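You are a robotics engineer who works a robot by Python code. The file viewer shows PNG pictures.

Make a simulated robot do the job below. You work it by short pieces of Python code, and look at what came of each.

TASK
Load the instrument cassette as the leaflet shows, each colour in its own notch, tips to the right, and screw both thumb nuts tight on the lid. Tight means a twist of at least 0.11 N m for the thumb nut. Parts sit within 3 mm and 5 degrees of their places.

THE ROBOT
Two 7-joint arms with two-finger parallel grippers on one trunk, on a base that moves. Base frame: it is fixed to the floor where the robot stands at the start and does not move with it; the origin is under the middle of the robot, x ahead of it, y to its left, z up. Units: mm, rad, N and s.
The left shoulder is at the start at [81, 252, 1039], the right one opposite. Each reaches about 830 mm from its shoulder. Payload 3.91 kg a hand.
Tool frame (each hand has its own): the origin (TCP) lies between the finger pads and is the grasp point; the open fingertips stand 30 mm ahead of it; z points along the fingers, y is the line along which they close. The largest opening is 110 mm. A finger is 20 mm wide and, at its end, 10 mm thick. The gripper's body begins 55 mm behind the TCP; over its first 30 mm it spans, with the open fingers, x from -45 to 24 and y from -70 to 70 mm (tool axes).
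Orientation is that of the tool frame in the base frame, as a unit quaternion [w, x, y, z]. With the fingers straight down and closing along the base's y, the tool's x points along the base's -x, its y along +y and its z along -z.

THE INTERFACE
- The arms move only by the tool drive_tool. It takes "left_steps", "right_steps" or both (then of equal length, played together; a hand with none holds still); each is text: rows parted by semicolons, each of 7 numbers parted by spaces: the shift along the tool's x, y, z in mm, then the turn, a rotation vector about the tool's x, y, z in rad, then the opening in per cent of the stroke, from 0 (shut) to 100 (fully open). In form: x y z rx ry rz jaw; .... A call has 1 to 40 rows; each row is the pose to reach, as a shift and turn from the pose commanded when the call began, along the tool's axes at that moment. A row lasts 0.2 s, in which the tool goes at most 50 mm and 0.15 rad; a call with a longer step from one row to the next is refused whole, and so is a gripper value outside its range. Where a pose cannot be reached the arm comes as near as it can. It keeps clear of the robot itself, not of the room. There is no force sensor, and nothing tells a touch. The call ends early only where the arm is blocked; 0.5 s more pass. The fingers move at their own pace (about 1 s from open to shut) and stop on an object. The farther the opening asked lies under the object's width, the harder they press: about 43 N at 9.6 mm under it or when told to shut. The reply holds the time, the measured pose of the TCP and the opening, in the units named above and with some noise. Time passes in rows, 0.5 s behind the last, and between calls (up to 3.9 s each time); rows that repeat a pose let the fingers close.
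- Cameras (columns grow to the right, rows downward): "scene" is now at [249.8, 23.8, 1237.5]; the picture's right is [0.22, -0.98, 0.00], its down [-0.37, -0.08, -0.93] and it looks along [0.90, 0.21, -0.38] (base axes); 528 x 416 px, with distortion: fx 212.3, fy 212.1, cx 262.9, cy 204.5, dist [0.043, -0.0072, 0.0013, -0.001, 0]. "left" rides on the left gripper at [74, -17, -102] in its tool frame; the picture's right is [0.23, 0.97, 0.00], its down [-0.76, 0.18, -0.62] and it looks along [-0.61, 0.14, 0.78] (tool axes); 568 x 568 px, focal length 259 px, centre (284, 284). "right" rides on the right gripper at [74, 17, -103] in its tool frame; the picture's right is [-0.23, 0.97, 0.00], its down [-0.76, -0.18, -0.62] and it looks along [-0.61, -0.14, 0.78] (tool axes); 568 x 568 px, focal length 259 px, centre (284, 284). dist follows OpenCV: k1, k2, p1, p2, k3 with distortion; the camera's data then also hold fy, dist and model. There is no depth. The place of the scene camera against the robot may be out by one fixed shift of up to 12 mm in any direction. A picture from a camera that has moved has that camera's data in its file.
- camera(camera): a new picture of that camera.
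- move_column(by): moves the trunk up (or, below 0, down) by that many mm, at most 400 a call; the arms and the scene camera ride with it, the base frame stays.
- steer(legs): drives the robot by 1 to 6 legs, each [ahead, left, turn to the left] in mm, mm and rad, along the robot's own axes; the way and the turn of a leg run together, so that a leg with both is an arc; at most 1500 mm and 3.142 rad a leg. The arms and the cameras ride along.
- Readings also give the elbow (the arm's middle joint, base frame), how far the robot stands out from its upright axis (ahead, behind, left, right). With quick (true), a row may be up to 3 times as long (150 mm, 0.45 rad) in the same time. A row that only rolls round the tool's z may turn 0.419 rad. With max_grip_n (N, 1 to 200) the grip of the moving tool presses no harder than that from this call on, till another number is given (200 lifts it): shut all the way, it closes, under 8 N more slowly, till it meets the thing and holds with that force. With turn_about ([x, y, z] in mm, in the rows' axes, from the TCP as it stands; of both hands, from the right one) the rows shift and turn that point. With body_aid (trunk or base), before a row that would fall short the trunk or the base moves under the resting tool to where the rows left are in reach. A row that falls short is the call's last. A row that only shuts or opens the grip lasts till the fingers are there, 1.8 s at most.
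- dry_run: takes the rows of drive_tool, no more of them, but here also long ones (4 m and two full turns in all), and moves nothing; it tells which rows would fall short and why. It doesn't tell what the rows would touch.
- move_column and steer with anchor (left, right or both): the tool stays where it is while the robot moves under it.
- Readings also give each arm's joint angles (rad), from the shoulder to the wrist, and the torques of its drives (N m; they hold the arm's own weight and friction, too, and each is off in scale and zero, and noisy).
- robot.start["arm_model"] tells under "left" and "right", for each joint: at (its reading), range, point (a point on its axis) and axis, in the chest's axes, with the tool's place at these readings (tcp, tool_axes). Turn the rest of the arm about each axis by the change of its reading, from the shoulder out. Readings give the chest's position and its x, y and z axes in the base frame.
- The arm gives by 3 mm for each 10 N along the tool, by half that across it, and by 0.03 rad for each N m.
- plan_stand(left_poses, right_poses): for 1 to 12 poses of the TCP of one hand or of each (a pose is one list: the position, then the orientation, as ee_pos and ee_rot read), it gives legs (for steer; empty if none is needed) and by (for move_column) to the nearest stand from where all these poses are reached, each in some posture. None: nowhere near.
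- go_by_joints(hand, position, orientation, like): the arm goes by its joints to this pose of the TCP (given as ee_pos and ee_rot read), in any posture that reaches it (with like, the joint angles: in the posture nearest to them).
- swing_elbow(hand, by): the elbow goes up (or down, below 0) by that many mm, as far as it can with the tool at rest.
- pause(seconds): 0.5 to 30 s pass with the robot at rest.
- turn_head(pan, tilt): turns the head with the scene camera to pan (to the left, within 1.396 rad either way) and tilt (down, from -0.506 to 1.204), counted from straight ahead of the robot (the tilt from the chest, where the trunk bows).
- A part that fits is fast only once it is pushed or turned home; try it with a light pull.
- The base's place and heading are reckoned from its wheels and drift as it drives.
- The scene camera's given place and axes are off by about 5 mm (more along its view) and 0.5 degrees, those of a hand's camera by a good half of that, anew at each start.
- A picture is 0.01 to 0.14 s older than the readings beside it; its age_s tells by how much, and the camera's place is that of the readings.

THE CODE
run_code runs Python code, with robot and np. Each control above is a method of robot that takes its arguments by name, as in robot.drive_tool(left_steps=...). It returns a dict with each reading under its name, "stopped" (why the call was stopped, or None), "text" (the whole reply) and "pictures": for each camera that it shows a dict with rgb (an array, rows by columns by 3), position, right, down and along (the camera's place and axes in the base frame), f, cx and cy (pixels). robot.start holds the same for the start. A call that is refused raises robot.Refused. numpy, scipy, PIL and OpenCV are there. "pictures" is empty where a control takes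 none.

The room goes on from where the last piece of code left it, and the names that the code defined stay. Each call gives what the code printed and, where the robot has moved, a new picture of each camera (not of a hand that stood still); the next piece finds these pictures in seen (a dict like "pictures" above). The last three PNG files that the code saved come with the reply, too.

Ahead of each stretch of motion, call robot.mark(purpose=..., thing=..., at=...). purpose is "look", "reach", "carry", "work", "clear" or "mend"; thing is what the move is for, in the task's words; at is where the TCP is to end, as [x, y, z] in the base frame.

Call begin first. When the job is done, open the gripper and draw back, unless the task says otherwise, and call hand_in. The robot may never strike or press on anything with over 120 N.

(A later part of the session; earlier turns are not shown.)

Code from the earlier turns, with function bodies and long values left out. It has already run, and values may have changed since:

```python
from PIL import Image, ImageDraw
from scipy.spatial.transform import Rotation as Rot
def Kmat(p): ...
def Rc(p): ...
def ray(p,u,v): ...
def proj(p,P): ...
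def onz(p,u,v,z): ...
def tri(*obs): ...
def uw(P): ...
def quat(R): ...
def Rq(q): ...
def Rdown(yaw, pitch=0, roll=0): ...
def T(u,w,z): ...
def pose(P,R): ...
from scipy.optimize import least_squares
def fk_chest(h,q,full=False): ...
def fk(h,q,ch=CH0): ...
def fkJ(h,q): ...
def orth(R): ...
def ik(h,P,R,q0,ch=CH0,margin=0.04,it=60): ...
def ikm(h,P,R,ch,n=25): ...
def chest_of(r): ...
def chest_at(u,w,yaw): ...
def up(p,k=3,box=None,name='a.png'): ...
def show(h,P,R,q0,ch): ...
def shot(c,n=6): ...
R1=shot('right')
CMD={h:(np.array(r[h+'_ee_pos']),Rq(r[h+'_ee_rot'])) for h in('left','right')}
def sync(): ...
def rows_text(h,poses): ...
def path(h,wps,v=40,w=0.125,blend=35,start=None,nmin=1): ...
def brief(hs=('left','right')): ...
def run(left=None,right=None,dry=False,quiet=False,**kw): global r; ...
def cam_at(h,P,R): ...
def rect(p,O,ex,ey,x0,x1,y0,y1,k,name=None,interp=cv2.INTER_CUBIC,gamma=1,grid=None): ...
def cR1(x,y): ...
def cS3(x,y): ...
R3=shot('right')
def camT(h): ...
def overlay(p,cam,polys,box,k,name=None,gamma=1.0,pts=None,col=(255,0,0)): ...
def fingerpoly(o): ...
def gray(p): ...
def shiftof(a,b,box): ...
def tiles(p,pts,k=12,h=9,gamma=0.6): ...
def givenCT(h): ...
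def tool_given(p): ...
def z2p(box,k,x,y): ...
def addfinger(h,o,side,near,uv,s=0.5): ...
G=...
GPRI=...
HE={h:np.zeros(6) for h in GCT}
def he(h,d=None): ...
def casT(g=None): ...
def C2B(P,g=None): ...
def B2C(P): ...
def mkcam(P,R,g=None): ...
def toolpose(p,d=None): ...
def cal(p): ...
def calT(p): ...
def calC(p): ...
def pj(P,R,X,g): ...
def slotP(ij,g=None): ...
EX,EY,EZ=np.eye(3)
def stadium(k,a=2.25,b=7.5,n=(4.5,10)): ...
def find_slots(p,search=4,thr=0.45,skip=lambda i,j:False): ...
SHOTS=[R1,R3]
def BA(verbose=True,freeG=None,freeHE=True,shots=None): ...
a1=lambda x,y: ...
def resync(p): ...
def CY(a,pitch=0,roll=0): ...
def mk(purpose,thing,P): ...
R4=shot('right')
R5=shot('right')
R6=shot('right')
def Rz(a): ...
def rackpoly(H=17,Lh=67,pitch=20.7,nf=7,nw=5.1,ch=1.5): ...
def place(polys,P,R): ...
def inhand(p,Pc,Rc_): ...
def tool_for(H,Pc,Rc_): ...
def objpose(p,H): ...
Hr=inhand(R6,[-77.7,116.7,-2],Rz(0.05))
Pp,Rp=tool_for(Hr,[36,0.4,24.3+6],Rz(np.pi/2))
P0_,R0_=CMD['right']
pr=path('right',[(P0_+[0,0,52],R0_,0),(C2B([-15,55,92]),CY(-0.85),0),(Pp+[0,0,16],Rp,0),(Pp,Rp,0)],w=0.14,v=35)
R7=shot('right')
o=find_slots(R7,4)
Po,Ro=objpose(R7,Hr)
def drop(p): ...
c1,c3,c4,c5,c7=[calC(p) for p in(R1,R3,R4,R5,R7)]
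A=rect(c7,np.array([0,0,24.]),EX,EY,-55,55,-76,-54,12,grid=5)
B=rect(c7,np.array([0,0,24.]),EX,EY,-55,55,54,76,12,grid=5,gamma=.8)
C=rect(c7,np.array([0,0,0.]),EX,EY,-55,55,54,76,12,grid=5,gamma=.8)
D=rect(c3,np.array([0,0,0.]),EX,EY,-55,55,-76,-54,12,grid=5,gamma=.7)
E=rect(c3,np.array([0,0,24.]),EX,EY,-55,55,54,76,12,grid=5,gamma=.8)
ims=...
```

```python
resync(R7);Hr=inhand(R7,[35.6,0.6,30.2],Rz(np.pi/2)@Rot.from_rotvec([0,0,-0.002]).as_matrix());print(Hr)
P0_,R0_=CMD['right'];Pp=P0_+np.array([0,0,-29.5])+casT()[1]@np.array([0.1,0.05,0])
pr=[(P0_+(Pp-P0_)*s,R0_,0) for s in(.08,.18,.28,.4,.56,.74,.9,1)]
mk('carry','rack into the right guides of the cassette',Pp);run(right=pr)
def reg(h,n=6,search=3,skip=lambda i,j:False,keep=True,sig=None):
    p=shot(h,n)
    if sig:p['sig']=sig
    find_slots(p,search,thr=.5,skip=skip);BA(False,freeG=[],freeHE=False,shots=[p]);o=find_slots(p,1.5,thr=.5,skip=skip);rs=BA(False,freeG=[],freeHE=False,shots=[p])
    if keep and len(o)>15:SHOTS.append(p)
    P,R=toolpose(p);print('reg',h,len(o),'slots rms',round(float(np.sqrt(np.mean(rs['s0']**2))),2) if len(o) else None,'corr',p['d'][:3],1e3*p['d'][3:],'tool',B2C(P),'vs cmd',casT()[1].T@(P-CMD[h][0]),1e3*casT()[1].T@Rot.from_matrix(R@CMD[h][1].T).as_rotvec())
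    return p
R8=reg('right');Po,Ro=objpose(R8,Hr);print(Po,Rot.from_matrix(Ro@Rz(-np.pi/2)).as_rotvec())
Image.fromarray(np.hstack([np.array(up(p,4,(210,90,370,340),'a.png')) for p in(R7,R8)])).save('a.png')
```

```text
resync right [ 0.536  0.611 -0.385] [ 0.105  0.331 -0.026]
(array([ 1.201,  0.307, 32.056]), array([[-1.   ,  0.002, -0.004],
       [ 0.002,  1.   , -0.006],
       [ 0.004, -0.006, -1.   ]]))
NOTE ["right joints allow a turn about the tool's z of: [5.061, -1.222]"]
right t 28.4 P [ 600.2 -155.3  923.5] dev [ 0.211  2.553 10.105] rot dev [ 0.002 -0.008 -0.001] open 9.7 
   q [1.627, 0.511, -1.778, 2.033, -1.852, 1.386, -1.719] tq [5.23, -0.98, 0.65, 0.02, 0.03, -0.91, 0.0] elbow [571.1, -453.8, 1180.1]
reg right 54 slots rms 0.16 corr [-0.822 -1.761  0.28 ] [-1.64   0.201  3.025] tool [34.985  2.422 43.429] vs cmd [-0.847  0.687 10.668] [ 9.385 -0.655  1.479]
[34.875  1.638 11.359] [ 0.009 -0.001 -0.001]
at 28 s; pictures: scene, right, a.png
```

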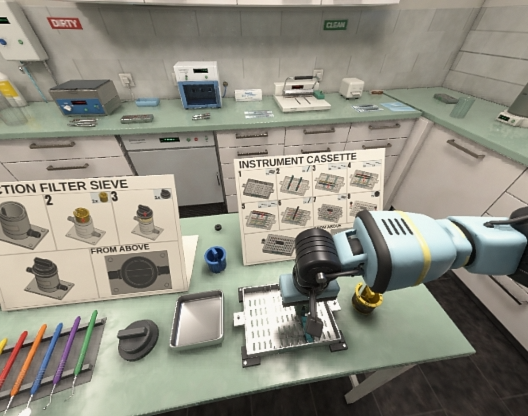

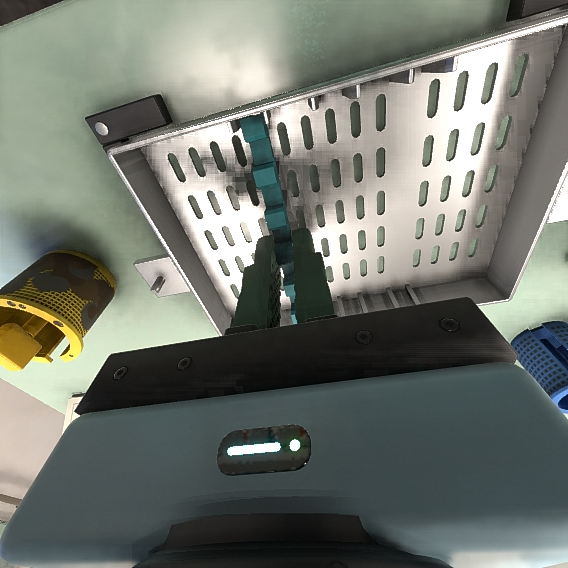

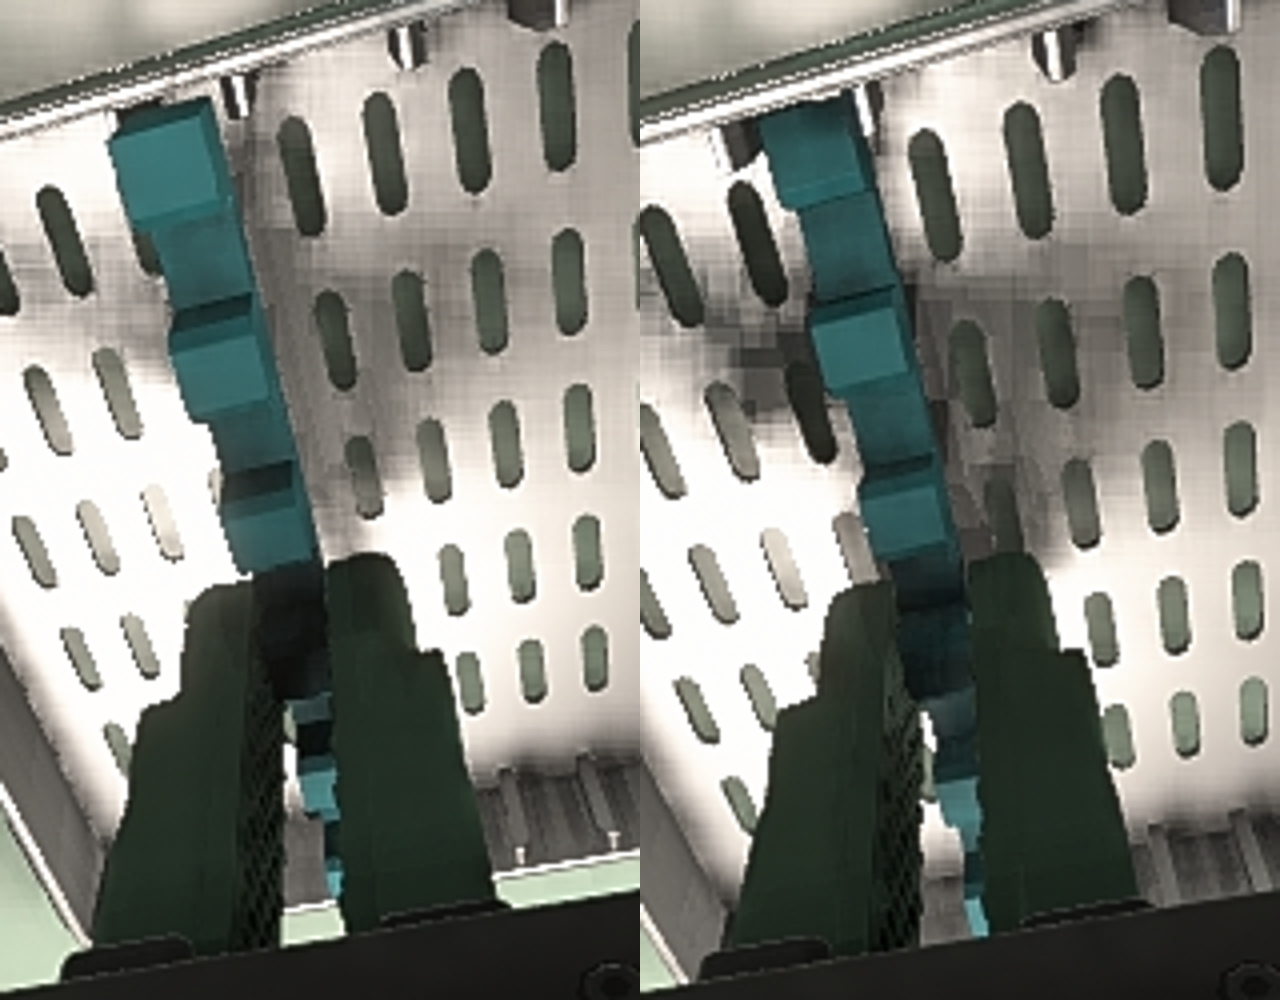

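```python
RP=lambda:rackpoly(H=17,Lh=66.7,pitch=20.8,nf=7,nw=5.1,ch=1.5)
def boxpoly(x0,x1,y0,y1,z0,z1):
    o=[np.array([(x0,y0,z),(x1,y0,z),(x1,y1,z),(x0,y1,z),(x0,y0,z)]) for z in{z0,z1}]
    return o+[np.array([(x,y,z0),(x,y,z1)]) for x in(x0,x1) for y in(y0,y1)]
box=(225,100,325,335)
ims=[]
for p,tilt,dz in((R7,0,0),(R8,0.13,0)):
    Po,Ro=objpose(p,Hr);piv=Po+Ro@[0,0,9];Rt_=Rot.from_rotvec([tilt,0,0]).as_matrix()
    ims.append(np.array(overlay(p,calC(p),place(RP(),piv+Rt_@(Po-piv)+[0,0,dz],Rt_@Ro),box,5.5,gamma=.6)))
Image.fromarray(np.hstack(ims)).save('a.png')
Image.fromarray(np.hstack([np.array(overlay(p,calC(p),[],box,5.5,gamma=.55)) for p in(R7,R8)])).save('b.png')
S7=shot('scene');up(S7,10,(270,265,360,365),'c.png')
```

```text
at 28 s; pictures: a.png, b.png, c.png
```

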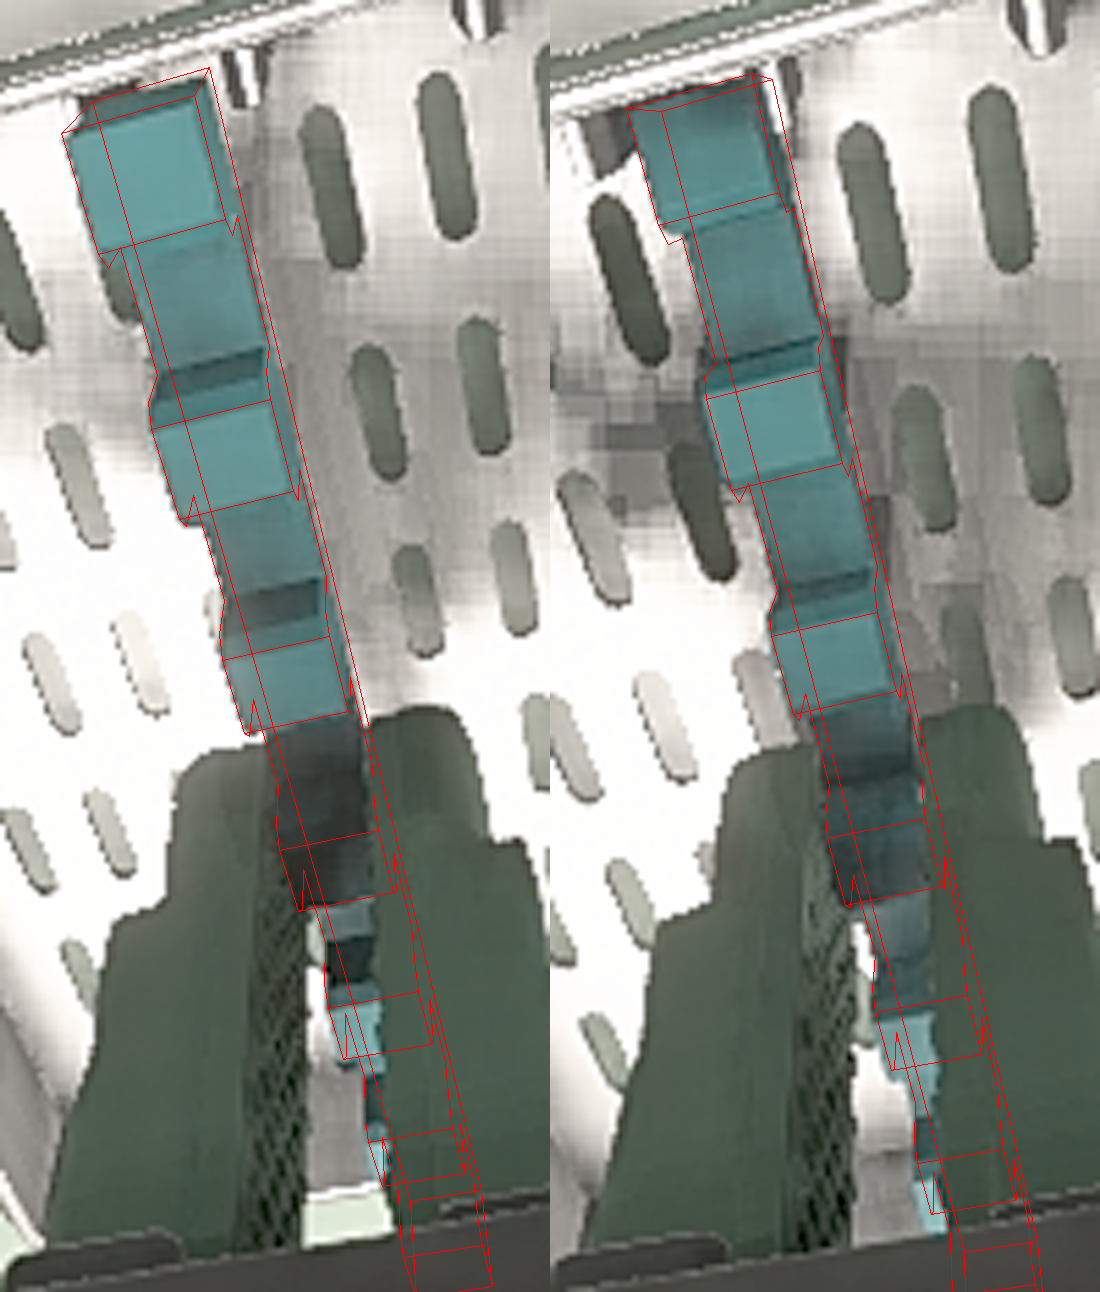

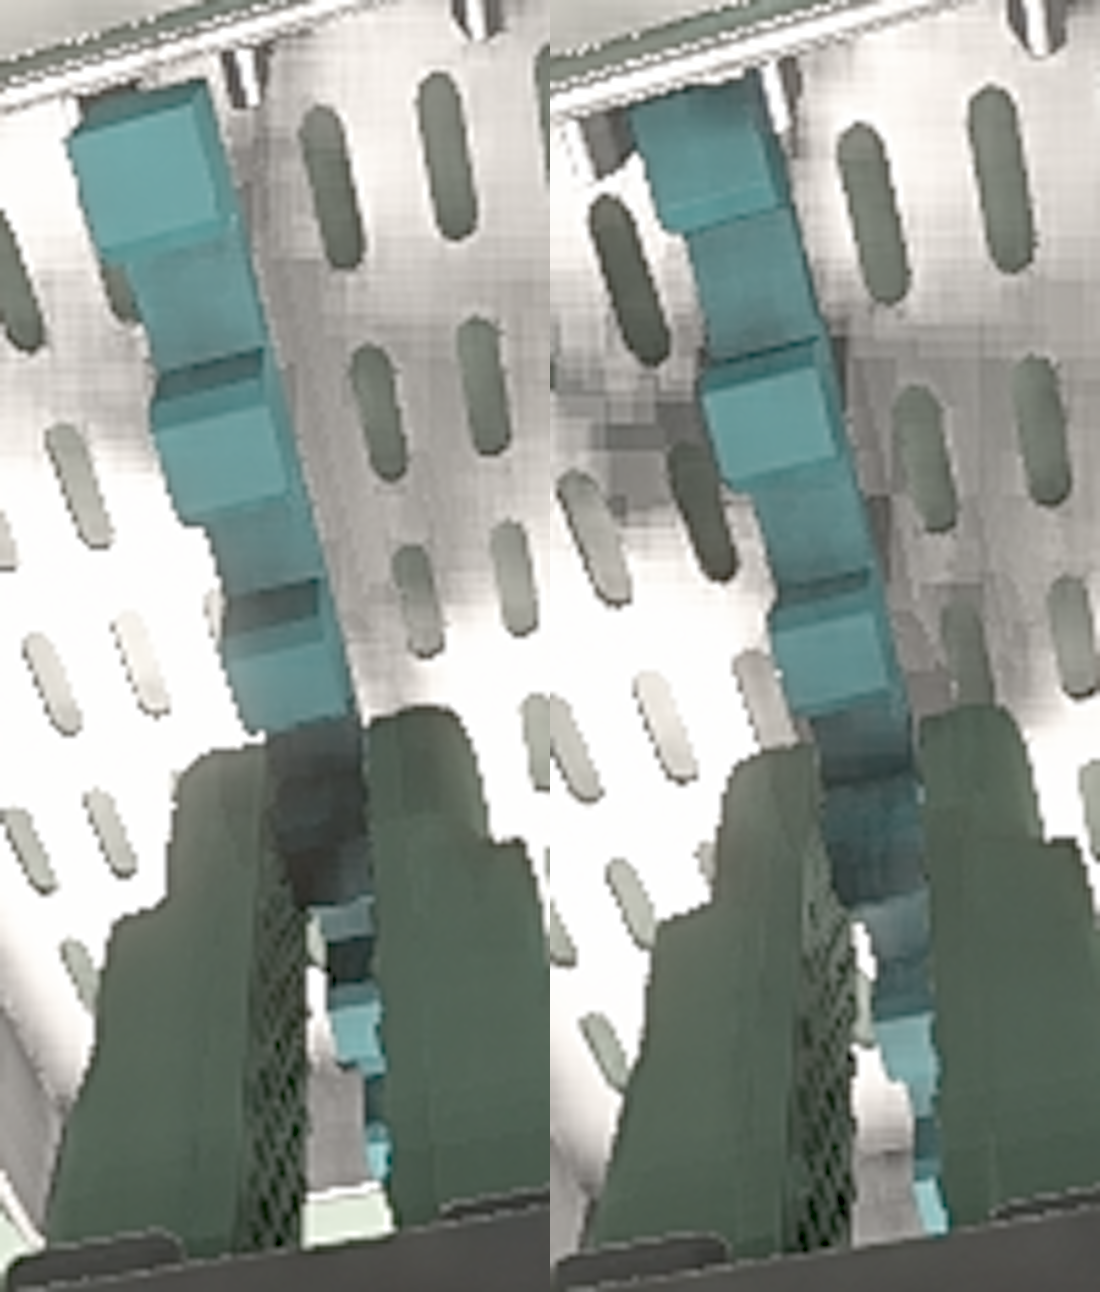

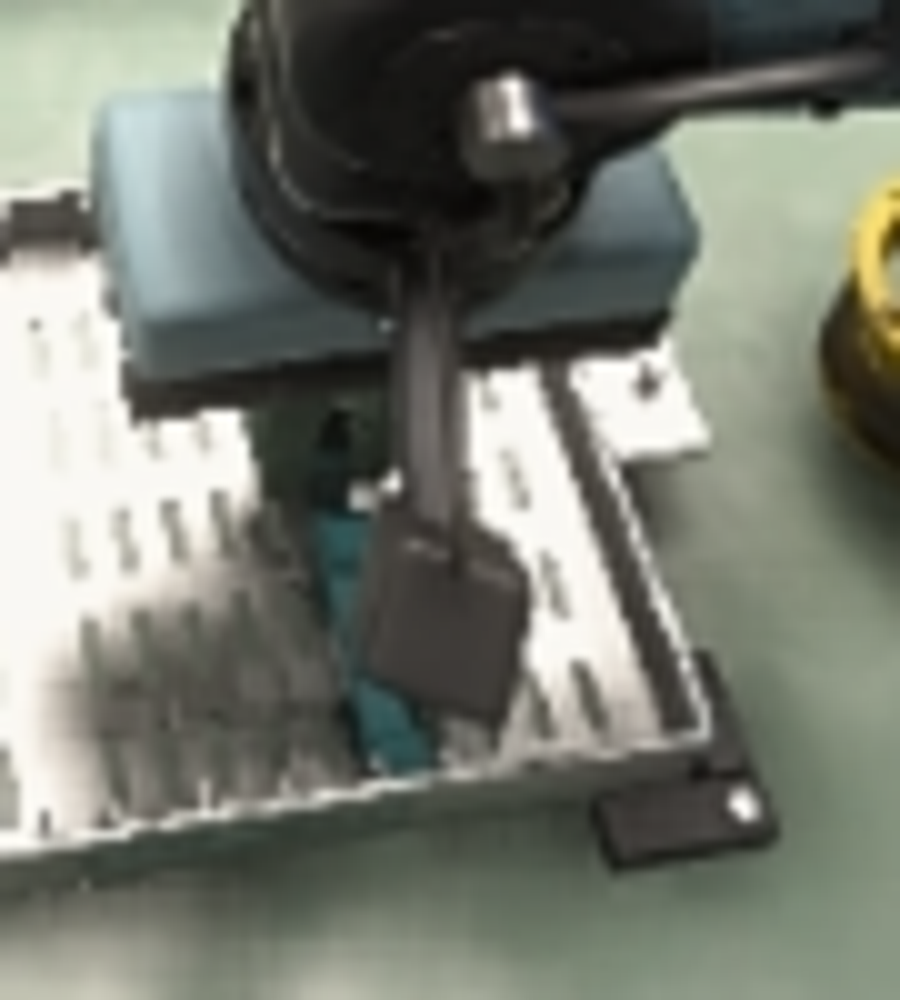

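```python
Gs=dict(G);HEs={h:HE[h].copy() for h in HE}
R8['sig']=(1.5,.004)
r0=BA(False);print('free px cost',sum((v**2).sum() for v in r0.values()),G['px'],G['py'],G['cz'])
GPRI['px']=(12,.005);GPRI['py']=(23,.1)
r1=BA();print('px=12 cost',sum((v**2).sum() for v in r1.values()))
import matplotlib;matplotlib.use('Agg');import matplotlib.pyplot as plt
R6['d']=R5['d'].copy()
fig,ax=plt.subplots(5,1,figsize=(16,13))
for a,(p,cx,cy) in zip(ax,[(R1,-23,108.8),(R3,-23,108.8),(R4,-77.6,117.5),(R5,-77.6,117.5),(R6,-77.6,116.5)]):
    c=calC(p);e1=np.array([np.cos(.05),np.sin(.05),0]);im=rect(c,np.array([cx,cy,15.]),e1,np.cross(EZ,e1),-72,72,-2.5,2.5,10).astype(float)
    xs=np.arange(-72,72,.1);a.plot(xs,im[...,1].mean(0),'g',xs,im[...,0].mean(0),'r');a.set_xticks(np.arange(-72,73,4));a.set_xticks(np.arange(-72,73,1),minor=True);a.grid(which='both',alpha=.3);a.set_title(str(c['position']-[cx,cy,15]))
plt.tight_layout();plt.savefig('a.png',dpi=100);plt.close()
```

```text
free px cost 52.87957361917366 11.903064915482547 22.806916827561576 880.7744466002096
{'hw': (9.304, 0.12), 'do': (0.627, 0.19), 'tz': (30.171, 0.39), 'sx': (23.571, 0.55), 'sz': (-63.268, 0.67), 's1': (45.3, 0.46), 's2': (24.846, 0.26), 'cx': (592.065, 0.33), 'cy': (-122.952, 0.39), 'cz': (880.162, 0.7), 'cyaw': (0.159, 0.0), 'px': (11.998, 0.0), 'py': (22.982, 0.02), 'y0': (-5.0, 0.01), 'du': (-0.454, 0.22), 'dv': (-0.508, 0.26)}
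left [-1.447  0.57  -2.921] [-1.453  2.594 -3.916] sd [0.39  0.311 0.648]
right [ 4.599 -0.107 -3.545] [-0.612 -3.934  3.367] sd [0.357 0.285 0.636]
  shot right 11.1 [-0.052 -0.224  0.714] [-2.478 -0.027 -0.537]
  shot right 17.2 [-0.163  0.102 -0.241] [-0.076 -0.138 -0.98 ]
  shot right 19.1 [0.239 0.494 0.131] [-0.546  0.65   0.024]
  shot right 21.5 [ 1.021  0.135 -0.604] [ 0.008 -0.039  0.848]
  shot right 26.4 [-0.873 -0.297  0.437] [0.786 0.973 0.289]
  shot right 28.4 [-1.278 -2.204  0.129] [-1.664  0.286  3.016]
{'g': 0.58, 'he': 0.88, 'tool': 0.39, 's0': 0.18, 's1': 0.15, 's2': 0.22, 's3': 0.33, 's4': 0.33, 's5': 0.16}
px=12 cost 61.183520887565635
Traceback (most recent call last):
  File "code37", line 7, in <module>
    import matplotlib;matplotlib.use('Agg');import matplotlib.pyplot as plt
    ^^^^^^^^^^^^^^^^^
ModuleNotFoundError: No module named 'matplotlib'
at 28 s; pictures: none, as the robot has not moved
```

```python
G['f']=258.6;GPRI['f']=(258.6,2.)
def pj(P,R,X,g):
    c=(X-P)@R;return np.c_[g['f']*c[:,0]/c[:,2]+284+g['du'],g['f']*c[:,1]/c[:,2]+284+g['dv']]
def mkcam(P,R,g=None):
    g=g or G;return dict(position=P,right=R[:,0],down=R[:,1],along=R[:,2],f=g['f'],cx=284+g['du'],cy=284+g['dv'])
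r1=BA();print('px=12, f free cost',sum((v**2).sum() for v in r1.values()))
GPRI['px']=(12,.5);GPRI['py']=(23,1)
r1=BA();print('both free cost',sum((v**2).sum() for v in r1.values()))
R6['d']=R5['d'].copy()
def plotrows(rows,name,kx=10,h=220,step=4):
    xs0=rows[0][0];Wd=int((xs0[-1]-xs0[0])*kx)+20;I=Image.new('RGB',(Wd,h*len(rows)),'white');d=ImageDraw.Draw(I)
    for n,(xs,ys,t) in enumerate(rows):
        for g in np.arange(np.ceil(xs[0]),xs[-1]):
            x=(g-xs[0])*kx+10;d.line([(x,n*h),(x,n*h+h-14)],fill=(150,150,150) if g%step==0 else (230,230,230))
            if g%step==0:d.text((x-6,n*h+h-13),f'{g:.0f}',fill='black')
        lo,hi=min(y.min() for y in ys),max(y.max() for y in ys)
        for y,c in zip(ys,('green','red','blue')):d.line([((a-xs[0])*kx+10,n*h+h-20-(b-lo)/(hi-lo+1e-9)*(h-30)) for a,b in zip(xs,y)],fill=c,width=2)
        d.text((12,n*h+2),t,fill='blue')
    I.save(name)
rows=[]
for (p,cx,cy) in [(R1,-23,108.3),(R3,-23,108.3),(R4,-77.2,117),(R5,-77.2,117),(R6,-77.2,116)]:
    c=calC(p);e1=np.array([np.cos(.05),np.sin(.05),0]);im=rect(c,np.array([cx,cy,15.]),e1,np.cross(EZ,e1),-72,72,-2.5,2.5,10).astype(float)
    rows.append((np.arange(-72,72,.1),[im[...,1].mean(0),im[...,0].mean(0)],str(c['position']-[cx,cy,15])))
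plotrows(rows,'a.png',kx=11,h=240)
```

```text
{'hw': (9.301, 0.12), 'do': (0.63, 0.19), 'tz': (30.155, 0.39), 'sx': (23.636, 0.55), 'sz': (-63.289, 0.67), 's1': (45.083, 0.49), 's2': (24.727, 0.28), 'cx': (592.021, 0.34), 'cy': (-122.939, 0.39), 'cz': (880.196, 0.7), 'cyaw': (0.159, 0.0), 'px': (11.998, 0.0), 'py': (22.972, 0.02), 'y0': (-5.0, 0.01), 'du': (-0.41, 0.23), 'dv': (-0.625, 0.27), 'f': (257.802, 0.63)}
left [-1.729  0.701 -2.598] [-1.126  3.097 -3.771] sd [0.447 0.326 0.695]
right [ 4.267 -0.25  -3.23 ] [-1.214 -3.158  3.011] sd [0.441 0.306 0.682]
  shot right 11.1 [ 0.189 -0.373  0.434] [-2.329 -0.642 -0.548]
  shot right 17.2 [-0.195  0.074 -0.206] [-0.015 -0.372 -0.87 ]
  shot right 19.1 [0.213 0.542 0.207] [-0.429  0.474  0.199]
  shot right 21.5 [ 0.976  0.147 -0.581] [ 0.042 -0.048  0.898]
  shot right 26.4 [-0.855 -0.282  0.402] [0.562 1.175 0.017]
  shot right 28.4 [-1.296 -2.176  0.137] [-2.052  0.718  2.706]
{'g': 0.58, 'he': 0.82, 'tool': 0.39, 's0': 0.18, 's1': 0.15, 's2': 0.22, 's3': 0.32, 's4': 0.33, 's5': 0.16}
px=12, f free cost 59.59055797941263
{'hw': (9.229, 0.13), 'do': (0.388, 0.21), 'tz': (30.126, 0.39), 'sx': (23.459, 0.56), 'sz': (-62.842, 0.69), 's1': (44.932, 0.49), 's2': (24.644, 0.28), 'cx': (592.601, 0.4), 'cy': (-122.597, 0.41), 'cz': (880.766, 0.73), 'cyaw': (0.159, 0.0), 'px': (11.907, 0.03), 'py': (22.809, 0.07), 'y0': (-5.0, 0.01), 'du': (-0.406, 0.23), 'dv': (-0.494, 0.28), 'f': (258.259, 0.66)}
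left [-2.02   0.732 -2.119] [-1.351  3.056 -3.863] sd [0.459 0.326 0.716]
right [ 3.974 -0.263 -2.701] [-0.874 -3.932  3.271] sd [0.453 0.306 0.708]
  shot right 11.1 [ 0.3   -0.762 -0.518] [-1.708 -0.869 -0.482]
  shot right 17.2 [-0.41   0.043 -0.32 ] [ 0.109 -0.154 -0.994]
  shot right 19.1 [-0.046  0.438  0.299] [-0.4    0.815  0.062]
  shot right 21.5 [ 0.81  -0.247 -0.298] [-0.129  0.182  1.066]
  shot right 26.4 [-0.342  0.295  0.456] [0.887 0.774 0.068]
  shot right 28.4 [-0.748 -1.596  0.309] [-1.825  0.334  2.774]
{'g': 0.4, 'he': 0.78, 'tool': 0.38, 's0': 0.18, 's1': 0.16, 's2': 0.22, 's3': 0.32, 's4': 0.33, 's5': 0.15}
both free cost 52.4992617656184
at 28 s; pictures: a.png
```

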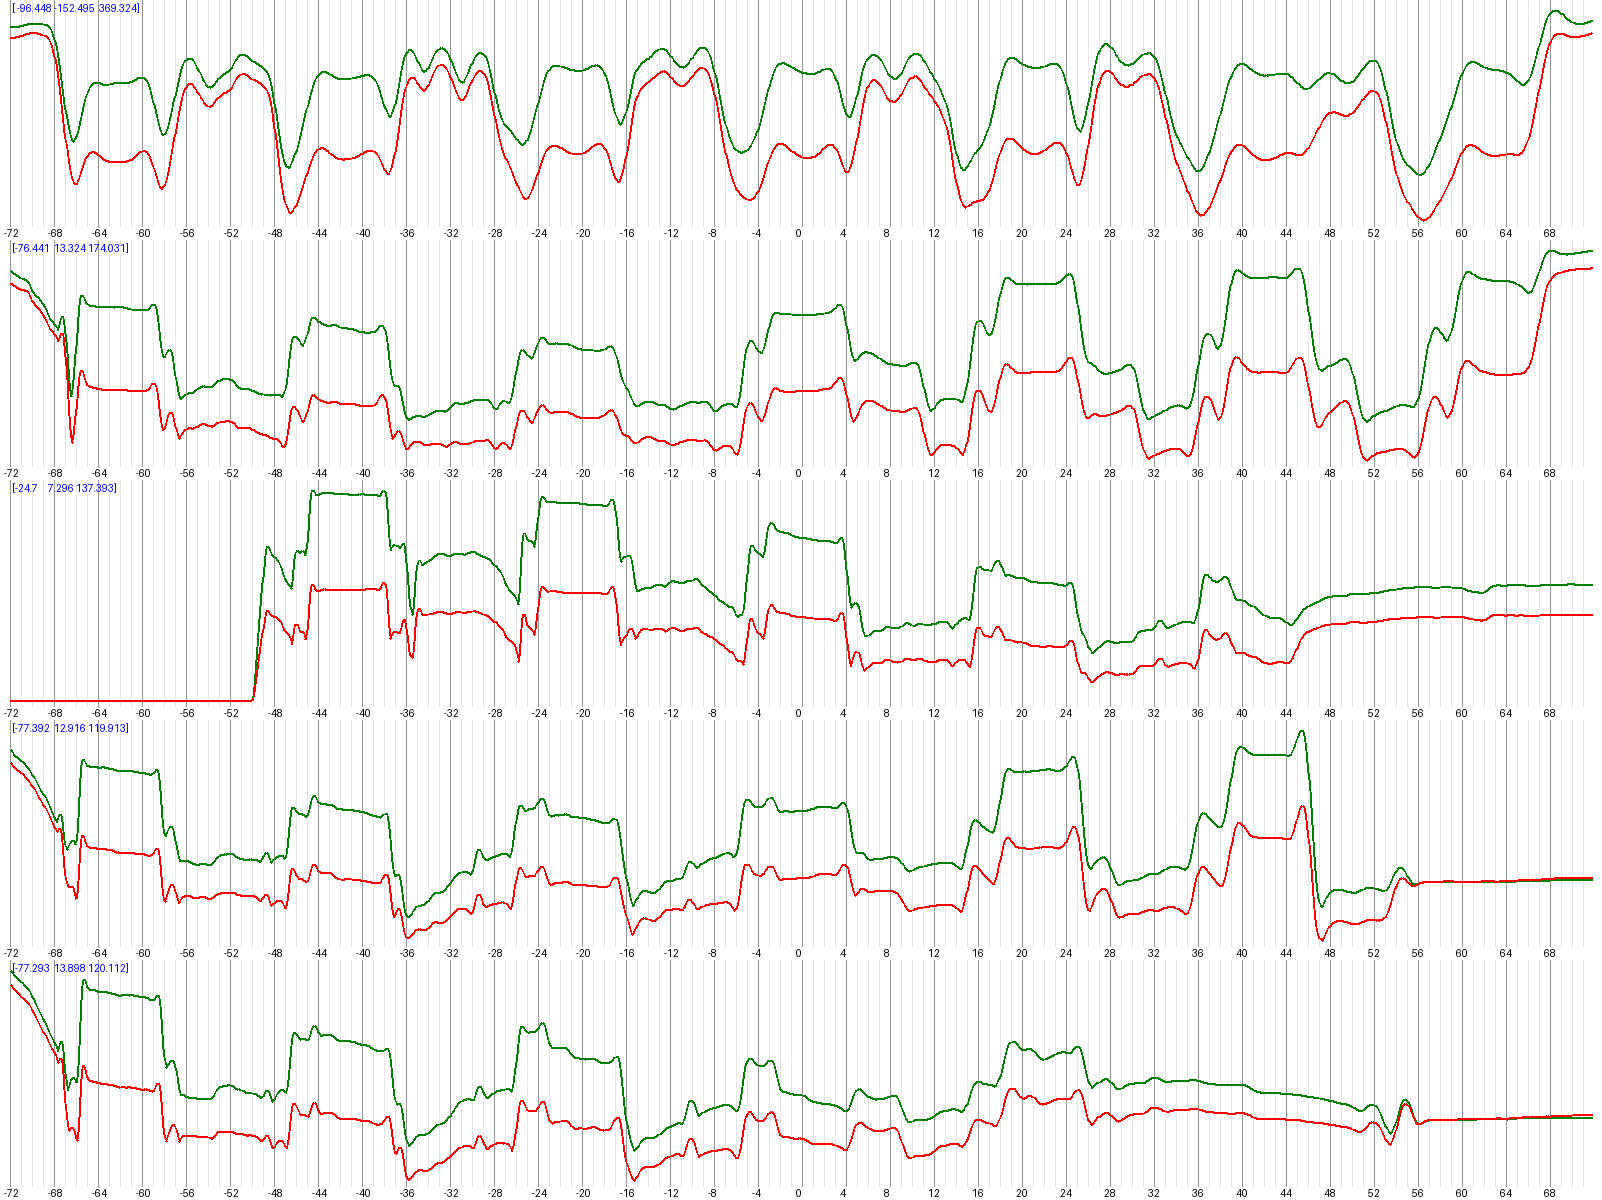

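```python
def fitpose(c,obs,P0,R0,prior=(3,3,5,.2,.2,.2),s=.4):
    X=np.array([o[0] for o in obs],float);uv=np.array([o[1] for o in obs])
    def f(x):
        R=Rot.from_rotvec(x[3:]).as_matrix()@R0;return np.r_[((proj(c,X@R.T+P0+x[:3])-uv)/s).ravel(),x/np.array(prior)]
    o=least_squares(f,np.zeros(6));sd=np.sqrt(np.diag(np.linalg.inv(o.jac.T@o.jac)))
    print('fit rms px',round(float(np.sqrt(np.mean(o.fun[:-6]**2))*s),2),'sd',sd);return P0+o.x[:3],Rot.from_rotvec(o.x[3:]).as_matrix()@R0
def tooth(k,far,side):
    x=(k-4)*20.87+(3.6 if far else -3.6)
    if k==1 and not far:x=-66.5
    return (x,5*side,17)
bx=(225,100)
ob7=[(tooth(1,0,-1),(70,135)),(tooth(1,0,1),(195,104)),(tooth(1,1,-1),(103,250)),(tooth(1,1,1),(222,218)),(tooth(2,0,-1),(160,425)),(tooth(2,0,1),(268,398)),(tooth(2,1,-1),(188,517)),(tooth(2,1,1),(290,490)),(tooth(3,0,-1),(228,663)),(tooth(3,0,1),(325,642)),(tooth(3,1,-1),(250,735)),(tooth(3,1,1),(343,715)),(tooth(5,0,-1),(330,1013)),(tooth(5,1,-1),(345,1060))]
ob8=[(tooth(1,1,-1),(665,218)),(tooth(1,1,1),(770,190)),(tooth(2,0,-1),(705,393)),(tooth(2,0,1),(815,365)),(tooth(2,1,-1),(735,483)),(tooth(2,1,1),(838,456)),(tooth(3,0,-1),(778,633)),(tooth(3,0,1),(872,610)),(tooth(3,1,-1),(803,708)),(tooth(3,1,1),(892,688)),(tooth(5,0,-1),(878,1020)),(tooth(5,1,-1),(895,1075))]
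for p,ob,off,z in((R7,ob7,0,30),(R8,ob8,550,12)):
    Po,Ro=fitpose(calC(p),[(X,z2p(bx,5.5,a-off,b)) for X,(a,b) in ob],np.array([35.6,.6,z]),Rz(np.pi/2),prior=(3,3,5,.3,.01,.03))
    print(Po,Rot.from_matrix(Ro@Rz(-np.pi/2)).as_rotvec(),'corners',[Po+Ro@np.array(x) for x in((-66.5,0,0),(-66.5,0,17),(66.5,0,0))],'inhand',inhand(p,Po,Ro)[0],B2C(toolpose(p)[0]))
overlay(R8,calC(R8),place(rackpoly(17,66.5,20.87,7,5.2,1.6),Po,Ro),box,5.5,'a.png',gamma=.6);
```

```text
fit rms px 0.66 sd [0.194 0.229 0.271 0.008 0.01  0.002]
[35.464  1.633 29.681] [ 0.027  0.011 -0.001] corners [array([ 35.41 , -64.844,  27.907]), array([ 35.595, -65.297,  44.9  ]), array([35.518, 68.109, 31.456])] inhand [ 0.259  0.455 32.428] [35.739  1.776 62.112]
fit rms px 0.66 sd [0.2   0.226 0.311 0.011 0.01  0.003]
[34.551  4.049 11.446] [0.211 0.007 0.014] corners [array([ 35.432, -60.964,  -2.508]), array([ 35.569, -64.53 ,  14.113]), array([33.669, 69.063, 25.4  ])] inhand [-1.143  0.639 31.894] [34.982  2.496 43.326]
at 28 s; pictures: a.png
```

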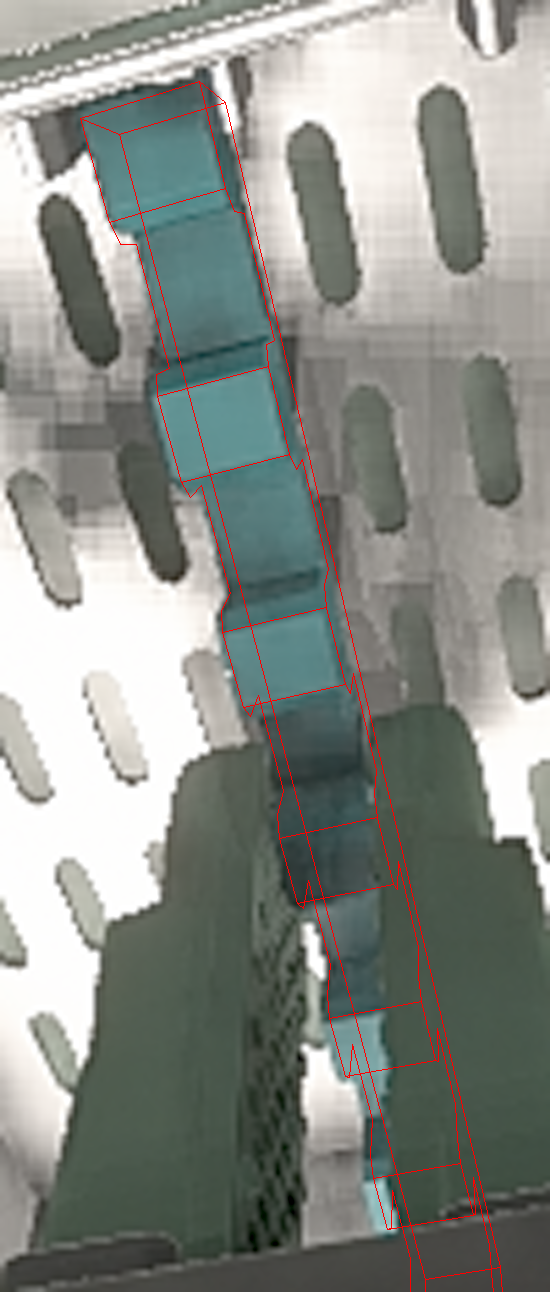

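```python
def dC(v):return casT()[1]@np.array(v,float)
P0_,R0_=CMD['right']
pr=[(P0_+dC(v),R0_,0) for v in[(0,0,6),(0,-.5,11.5),(0.1,-2.0,11.5),(0.1,-2.4,11),(0.1,-2.4,9),(0.1,-2.2,6.5),(0.1,-2.0,3.5),(0.1,-1.8,0.5),(0.1,-1.6,-0.8)]]
mk('mend','rack into the right guides of the cassette',pr[-1][0]);run(right=pr)
R9=reg('right',sig=(1.2,.003))
Image.fromarray(np.hstack([np.array(overlay(p,calC(p),[],box,5.5,gamma=.55)) for p in(R9,)]+[np.array(overlay(R9,calC(R9),place(rackpoly(17,66.5,20.87,7,5.2,1.6),np.array([35.7,.65,0]),Rz(np.pi/2)),box,5.5,gamma=.55))])).save('a.png')
```

```text
NOTE ["right joints allow a turn about the tool's z of: [5.061, -1.222]"]
right t 30.5 P [ 599.5 -156.2  914. ] dev [1.075 2.005 1.405] rot dev [ 0.003  0.004 -0.001] open 9.8 
   q [1.609, 0.513, -1.787, 2.028, -1.861, 1.375, -1.723] tq [11.41, -0.01, 5.92, 2.23, 0.07, 0.23, 0.02] elbow [572.7, -454.1, 1173.2]
reg right 52 slots rms 0.15 corr [ 1.462 -0.1    0.717] [0.547 0.147 0.057] tool [35.718  1.684 33.428] vs cmd [-0.364  1.574  1.599] [-5.038  1.549 -1.754]
at 31 s; pictures: scene, right, a.png
```

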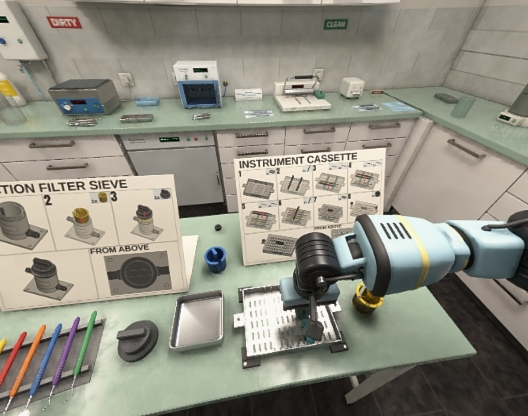

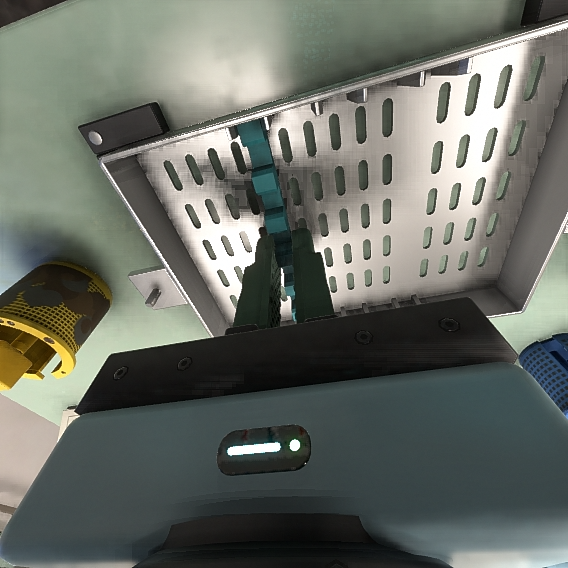

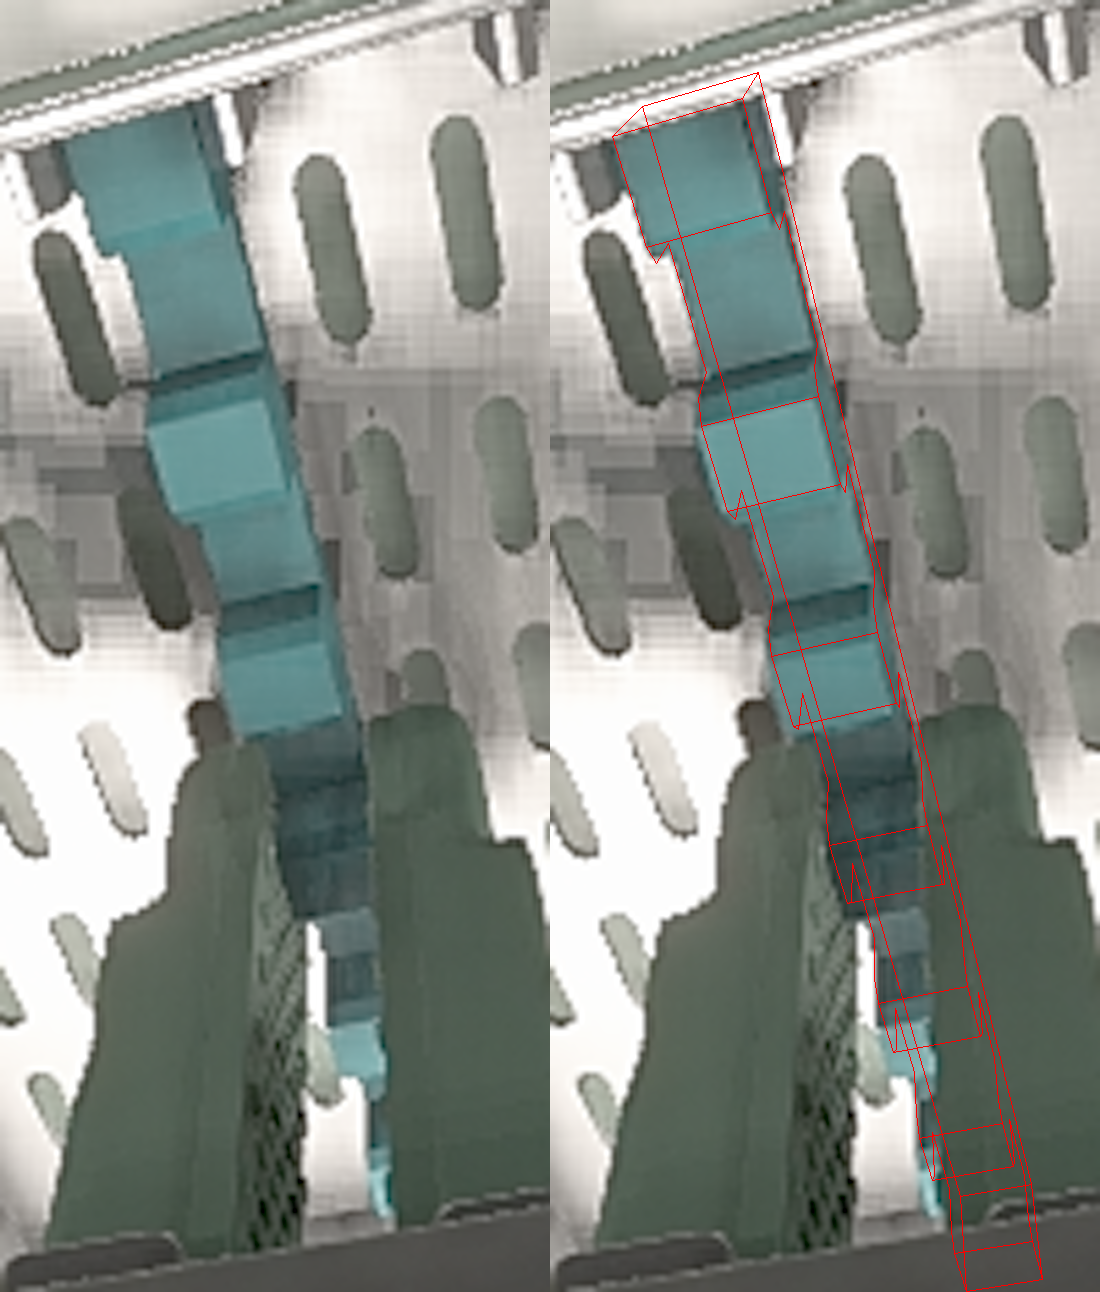

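```python
P0_,R0_=CMD['right']
pr=[(P0_+dC(v),R0_,0) for v in[(0,.5,-2),(0,.9,-4.5),(0,.9,-6),(0,.9,-6)]]
mk('work','press the rack home',pr[-1][0]);run(right=pr)
R10=reg('right',sig=(1.5,.004),keep=False)
RK=rackpoly(17,66.5,20.87,7,5.2,1.6)
def both(p,polys,box,k,name='a.png',gamma=.55):
    Image.fromarray(np.hstack([np.array(overlay(p,calC(p),x,box,k,gamma=gamma)) for x in([],polys)])).save(name)
both(R10,place(RK,np.array([35.7,.65,0]),Rz(np.pi/2)),box,5.5)
```

```text
NOTE ["right joints allow a turn about the tool's z of: [5.061, -1.222]"]
right t 31.4 P [ 599.  -155.2  913.1] dev [-0.313  2.863  6.505] rot dev [ 0.003  0.002 -0.001] open 9.7 
   q [1.604, 0.511, -1.789, 2.023, -1.866, 1.37, -1.726] tq [9.31, 0.62, 3.67, 0.42, -0.12, -0.07, -0.07] elbow [569.8, -454.4, 1169.1]
reg right 52 slots rms 0.14 corr [ 0.555  0.182 -0.558] [-1.219 -0.263  0.129] tool [35.733  1.72  31.437] vs cmd [-0.348  0.71   5.608] [-2.969  3.121 -1.218]
at 31 s; pictures: scene, a.png
```

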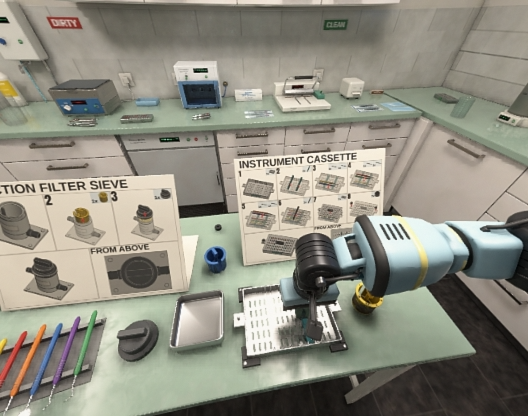

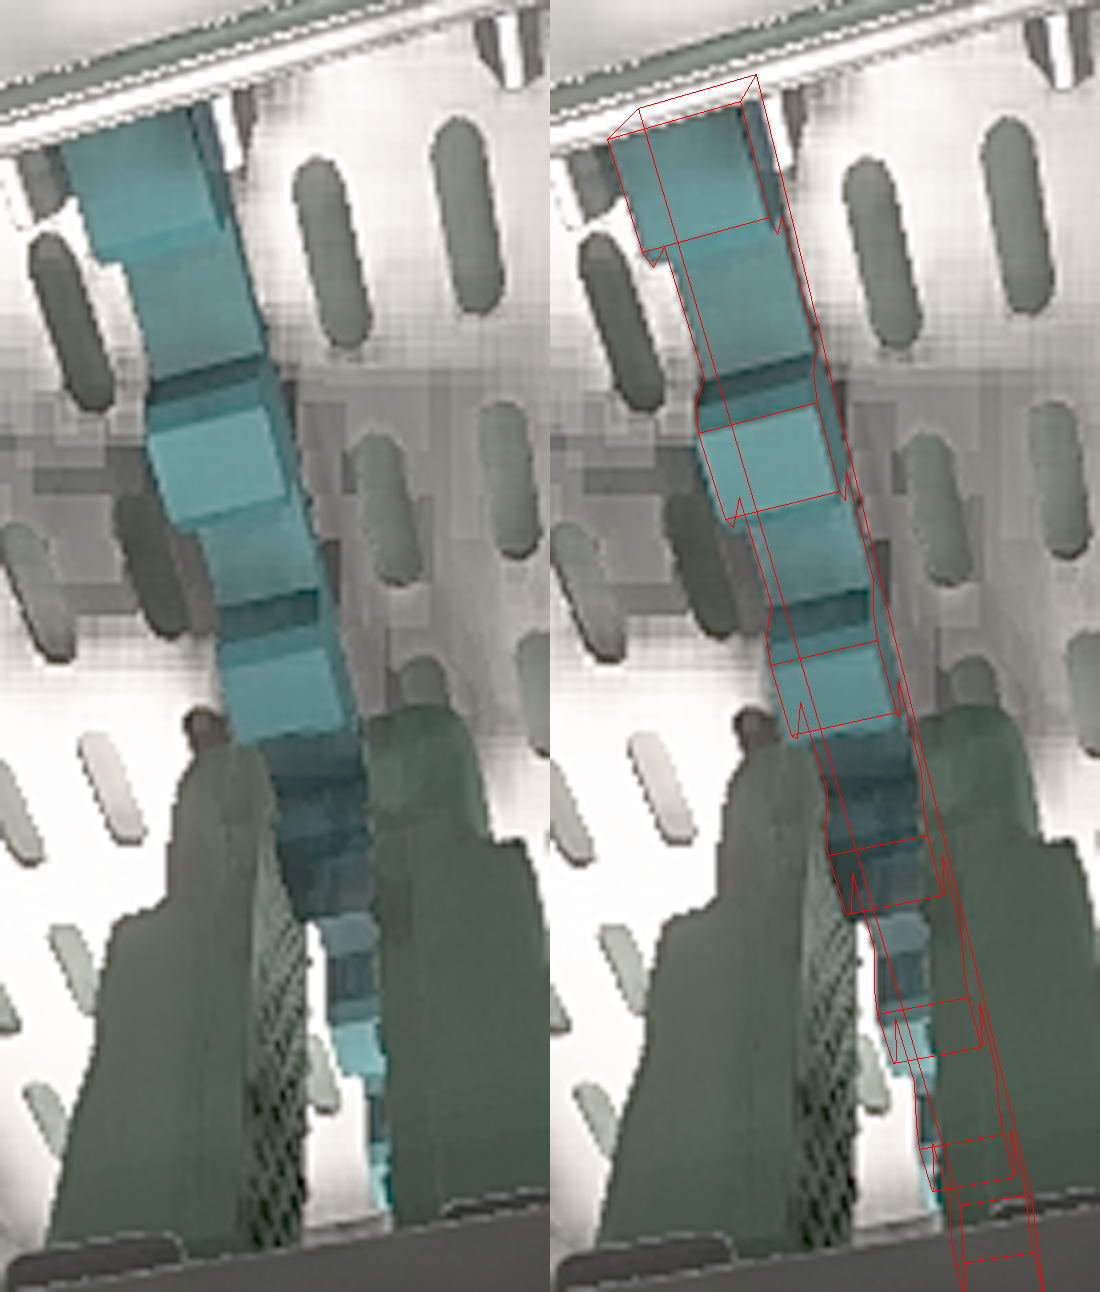

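```python
P0_,R0_=CMD['right']
pr=[(P0_+dC(v),R0_,0) for v in[(0,.3,4),(0,.5,7),(0,.5,8)]]
mk('work','try the rack with a light pull',pr[-1][0]);run(right=pr)
R11=reg('right',sig=(1.5,.004),keep=False)
RK=rackpoly(18,66.6,20.9,8,5.2,1.6)
Image.fromarray(np.hstack([np.array(overlay(p,calC(p),place(RK,np.array([35.7,.65,0]),Rz(np.pi/2)),box,5.5,gamma=.55)) for p in(R10,R11)])).save('a.png')
```

```text
NOTE ["right joints allow a turn about the tool's z of: [5.061, -1.222]"]
right t 32.5 P [ 598.5 -156.3  914.6] dev [-1.307  1.683  0.005] rot dev [ 0.001  0.    -0.001] open 9.4 
   q [1.609, 0.513, -1.787, 2.03, -1.866, 1.377, -1.719] tq [13.61, -0.42, 7.8, 2.46, 0.05, 0.19, -0.03] elbow [570.1, -455.4, 1175.1]
reg right 53 slots rms 0.17 corr [ 0.567 -1.129  1.088] [ 0.45  -0.818  2.166] tool [35.663  1.85  33.619] vs cmd [-0.418  0.34  -0.21 ] [ 1.139 -0.459 -0.918]
at 32 s; pictures: scene, a.png
```

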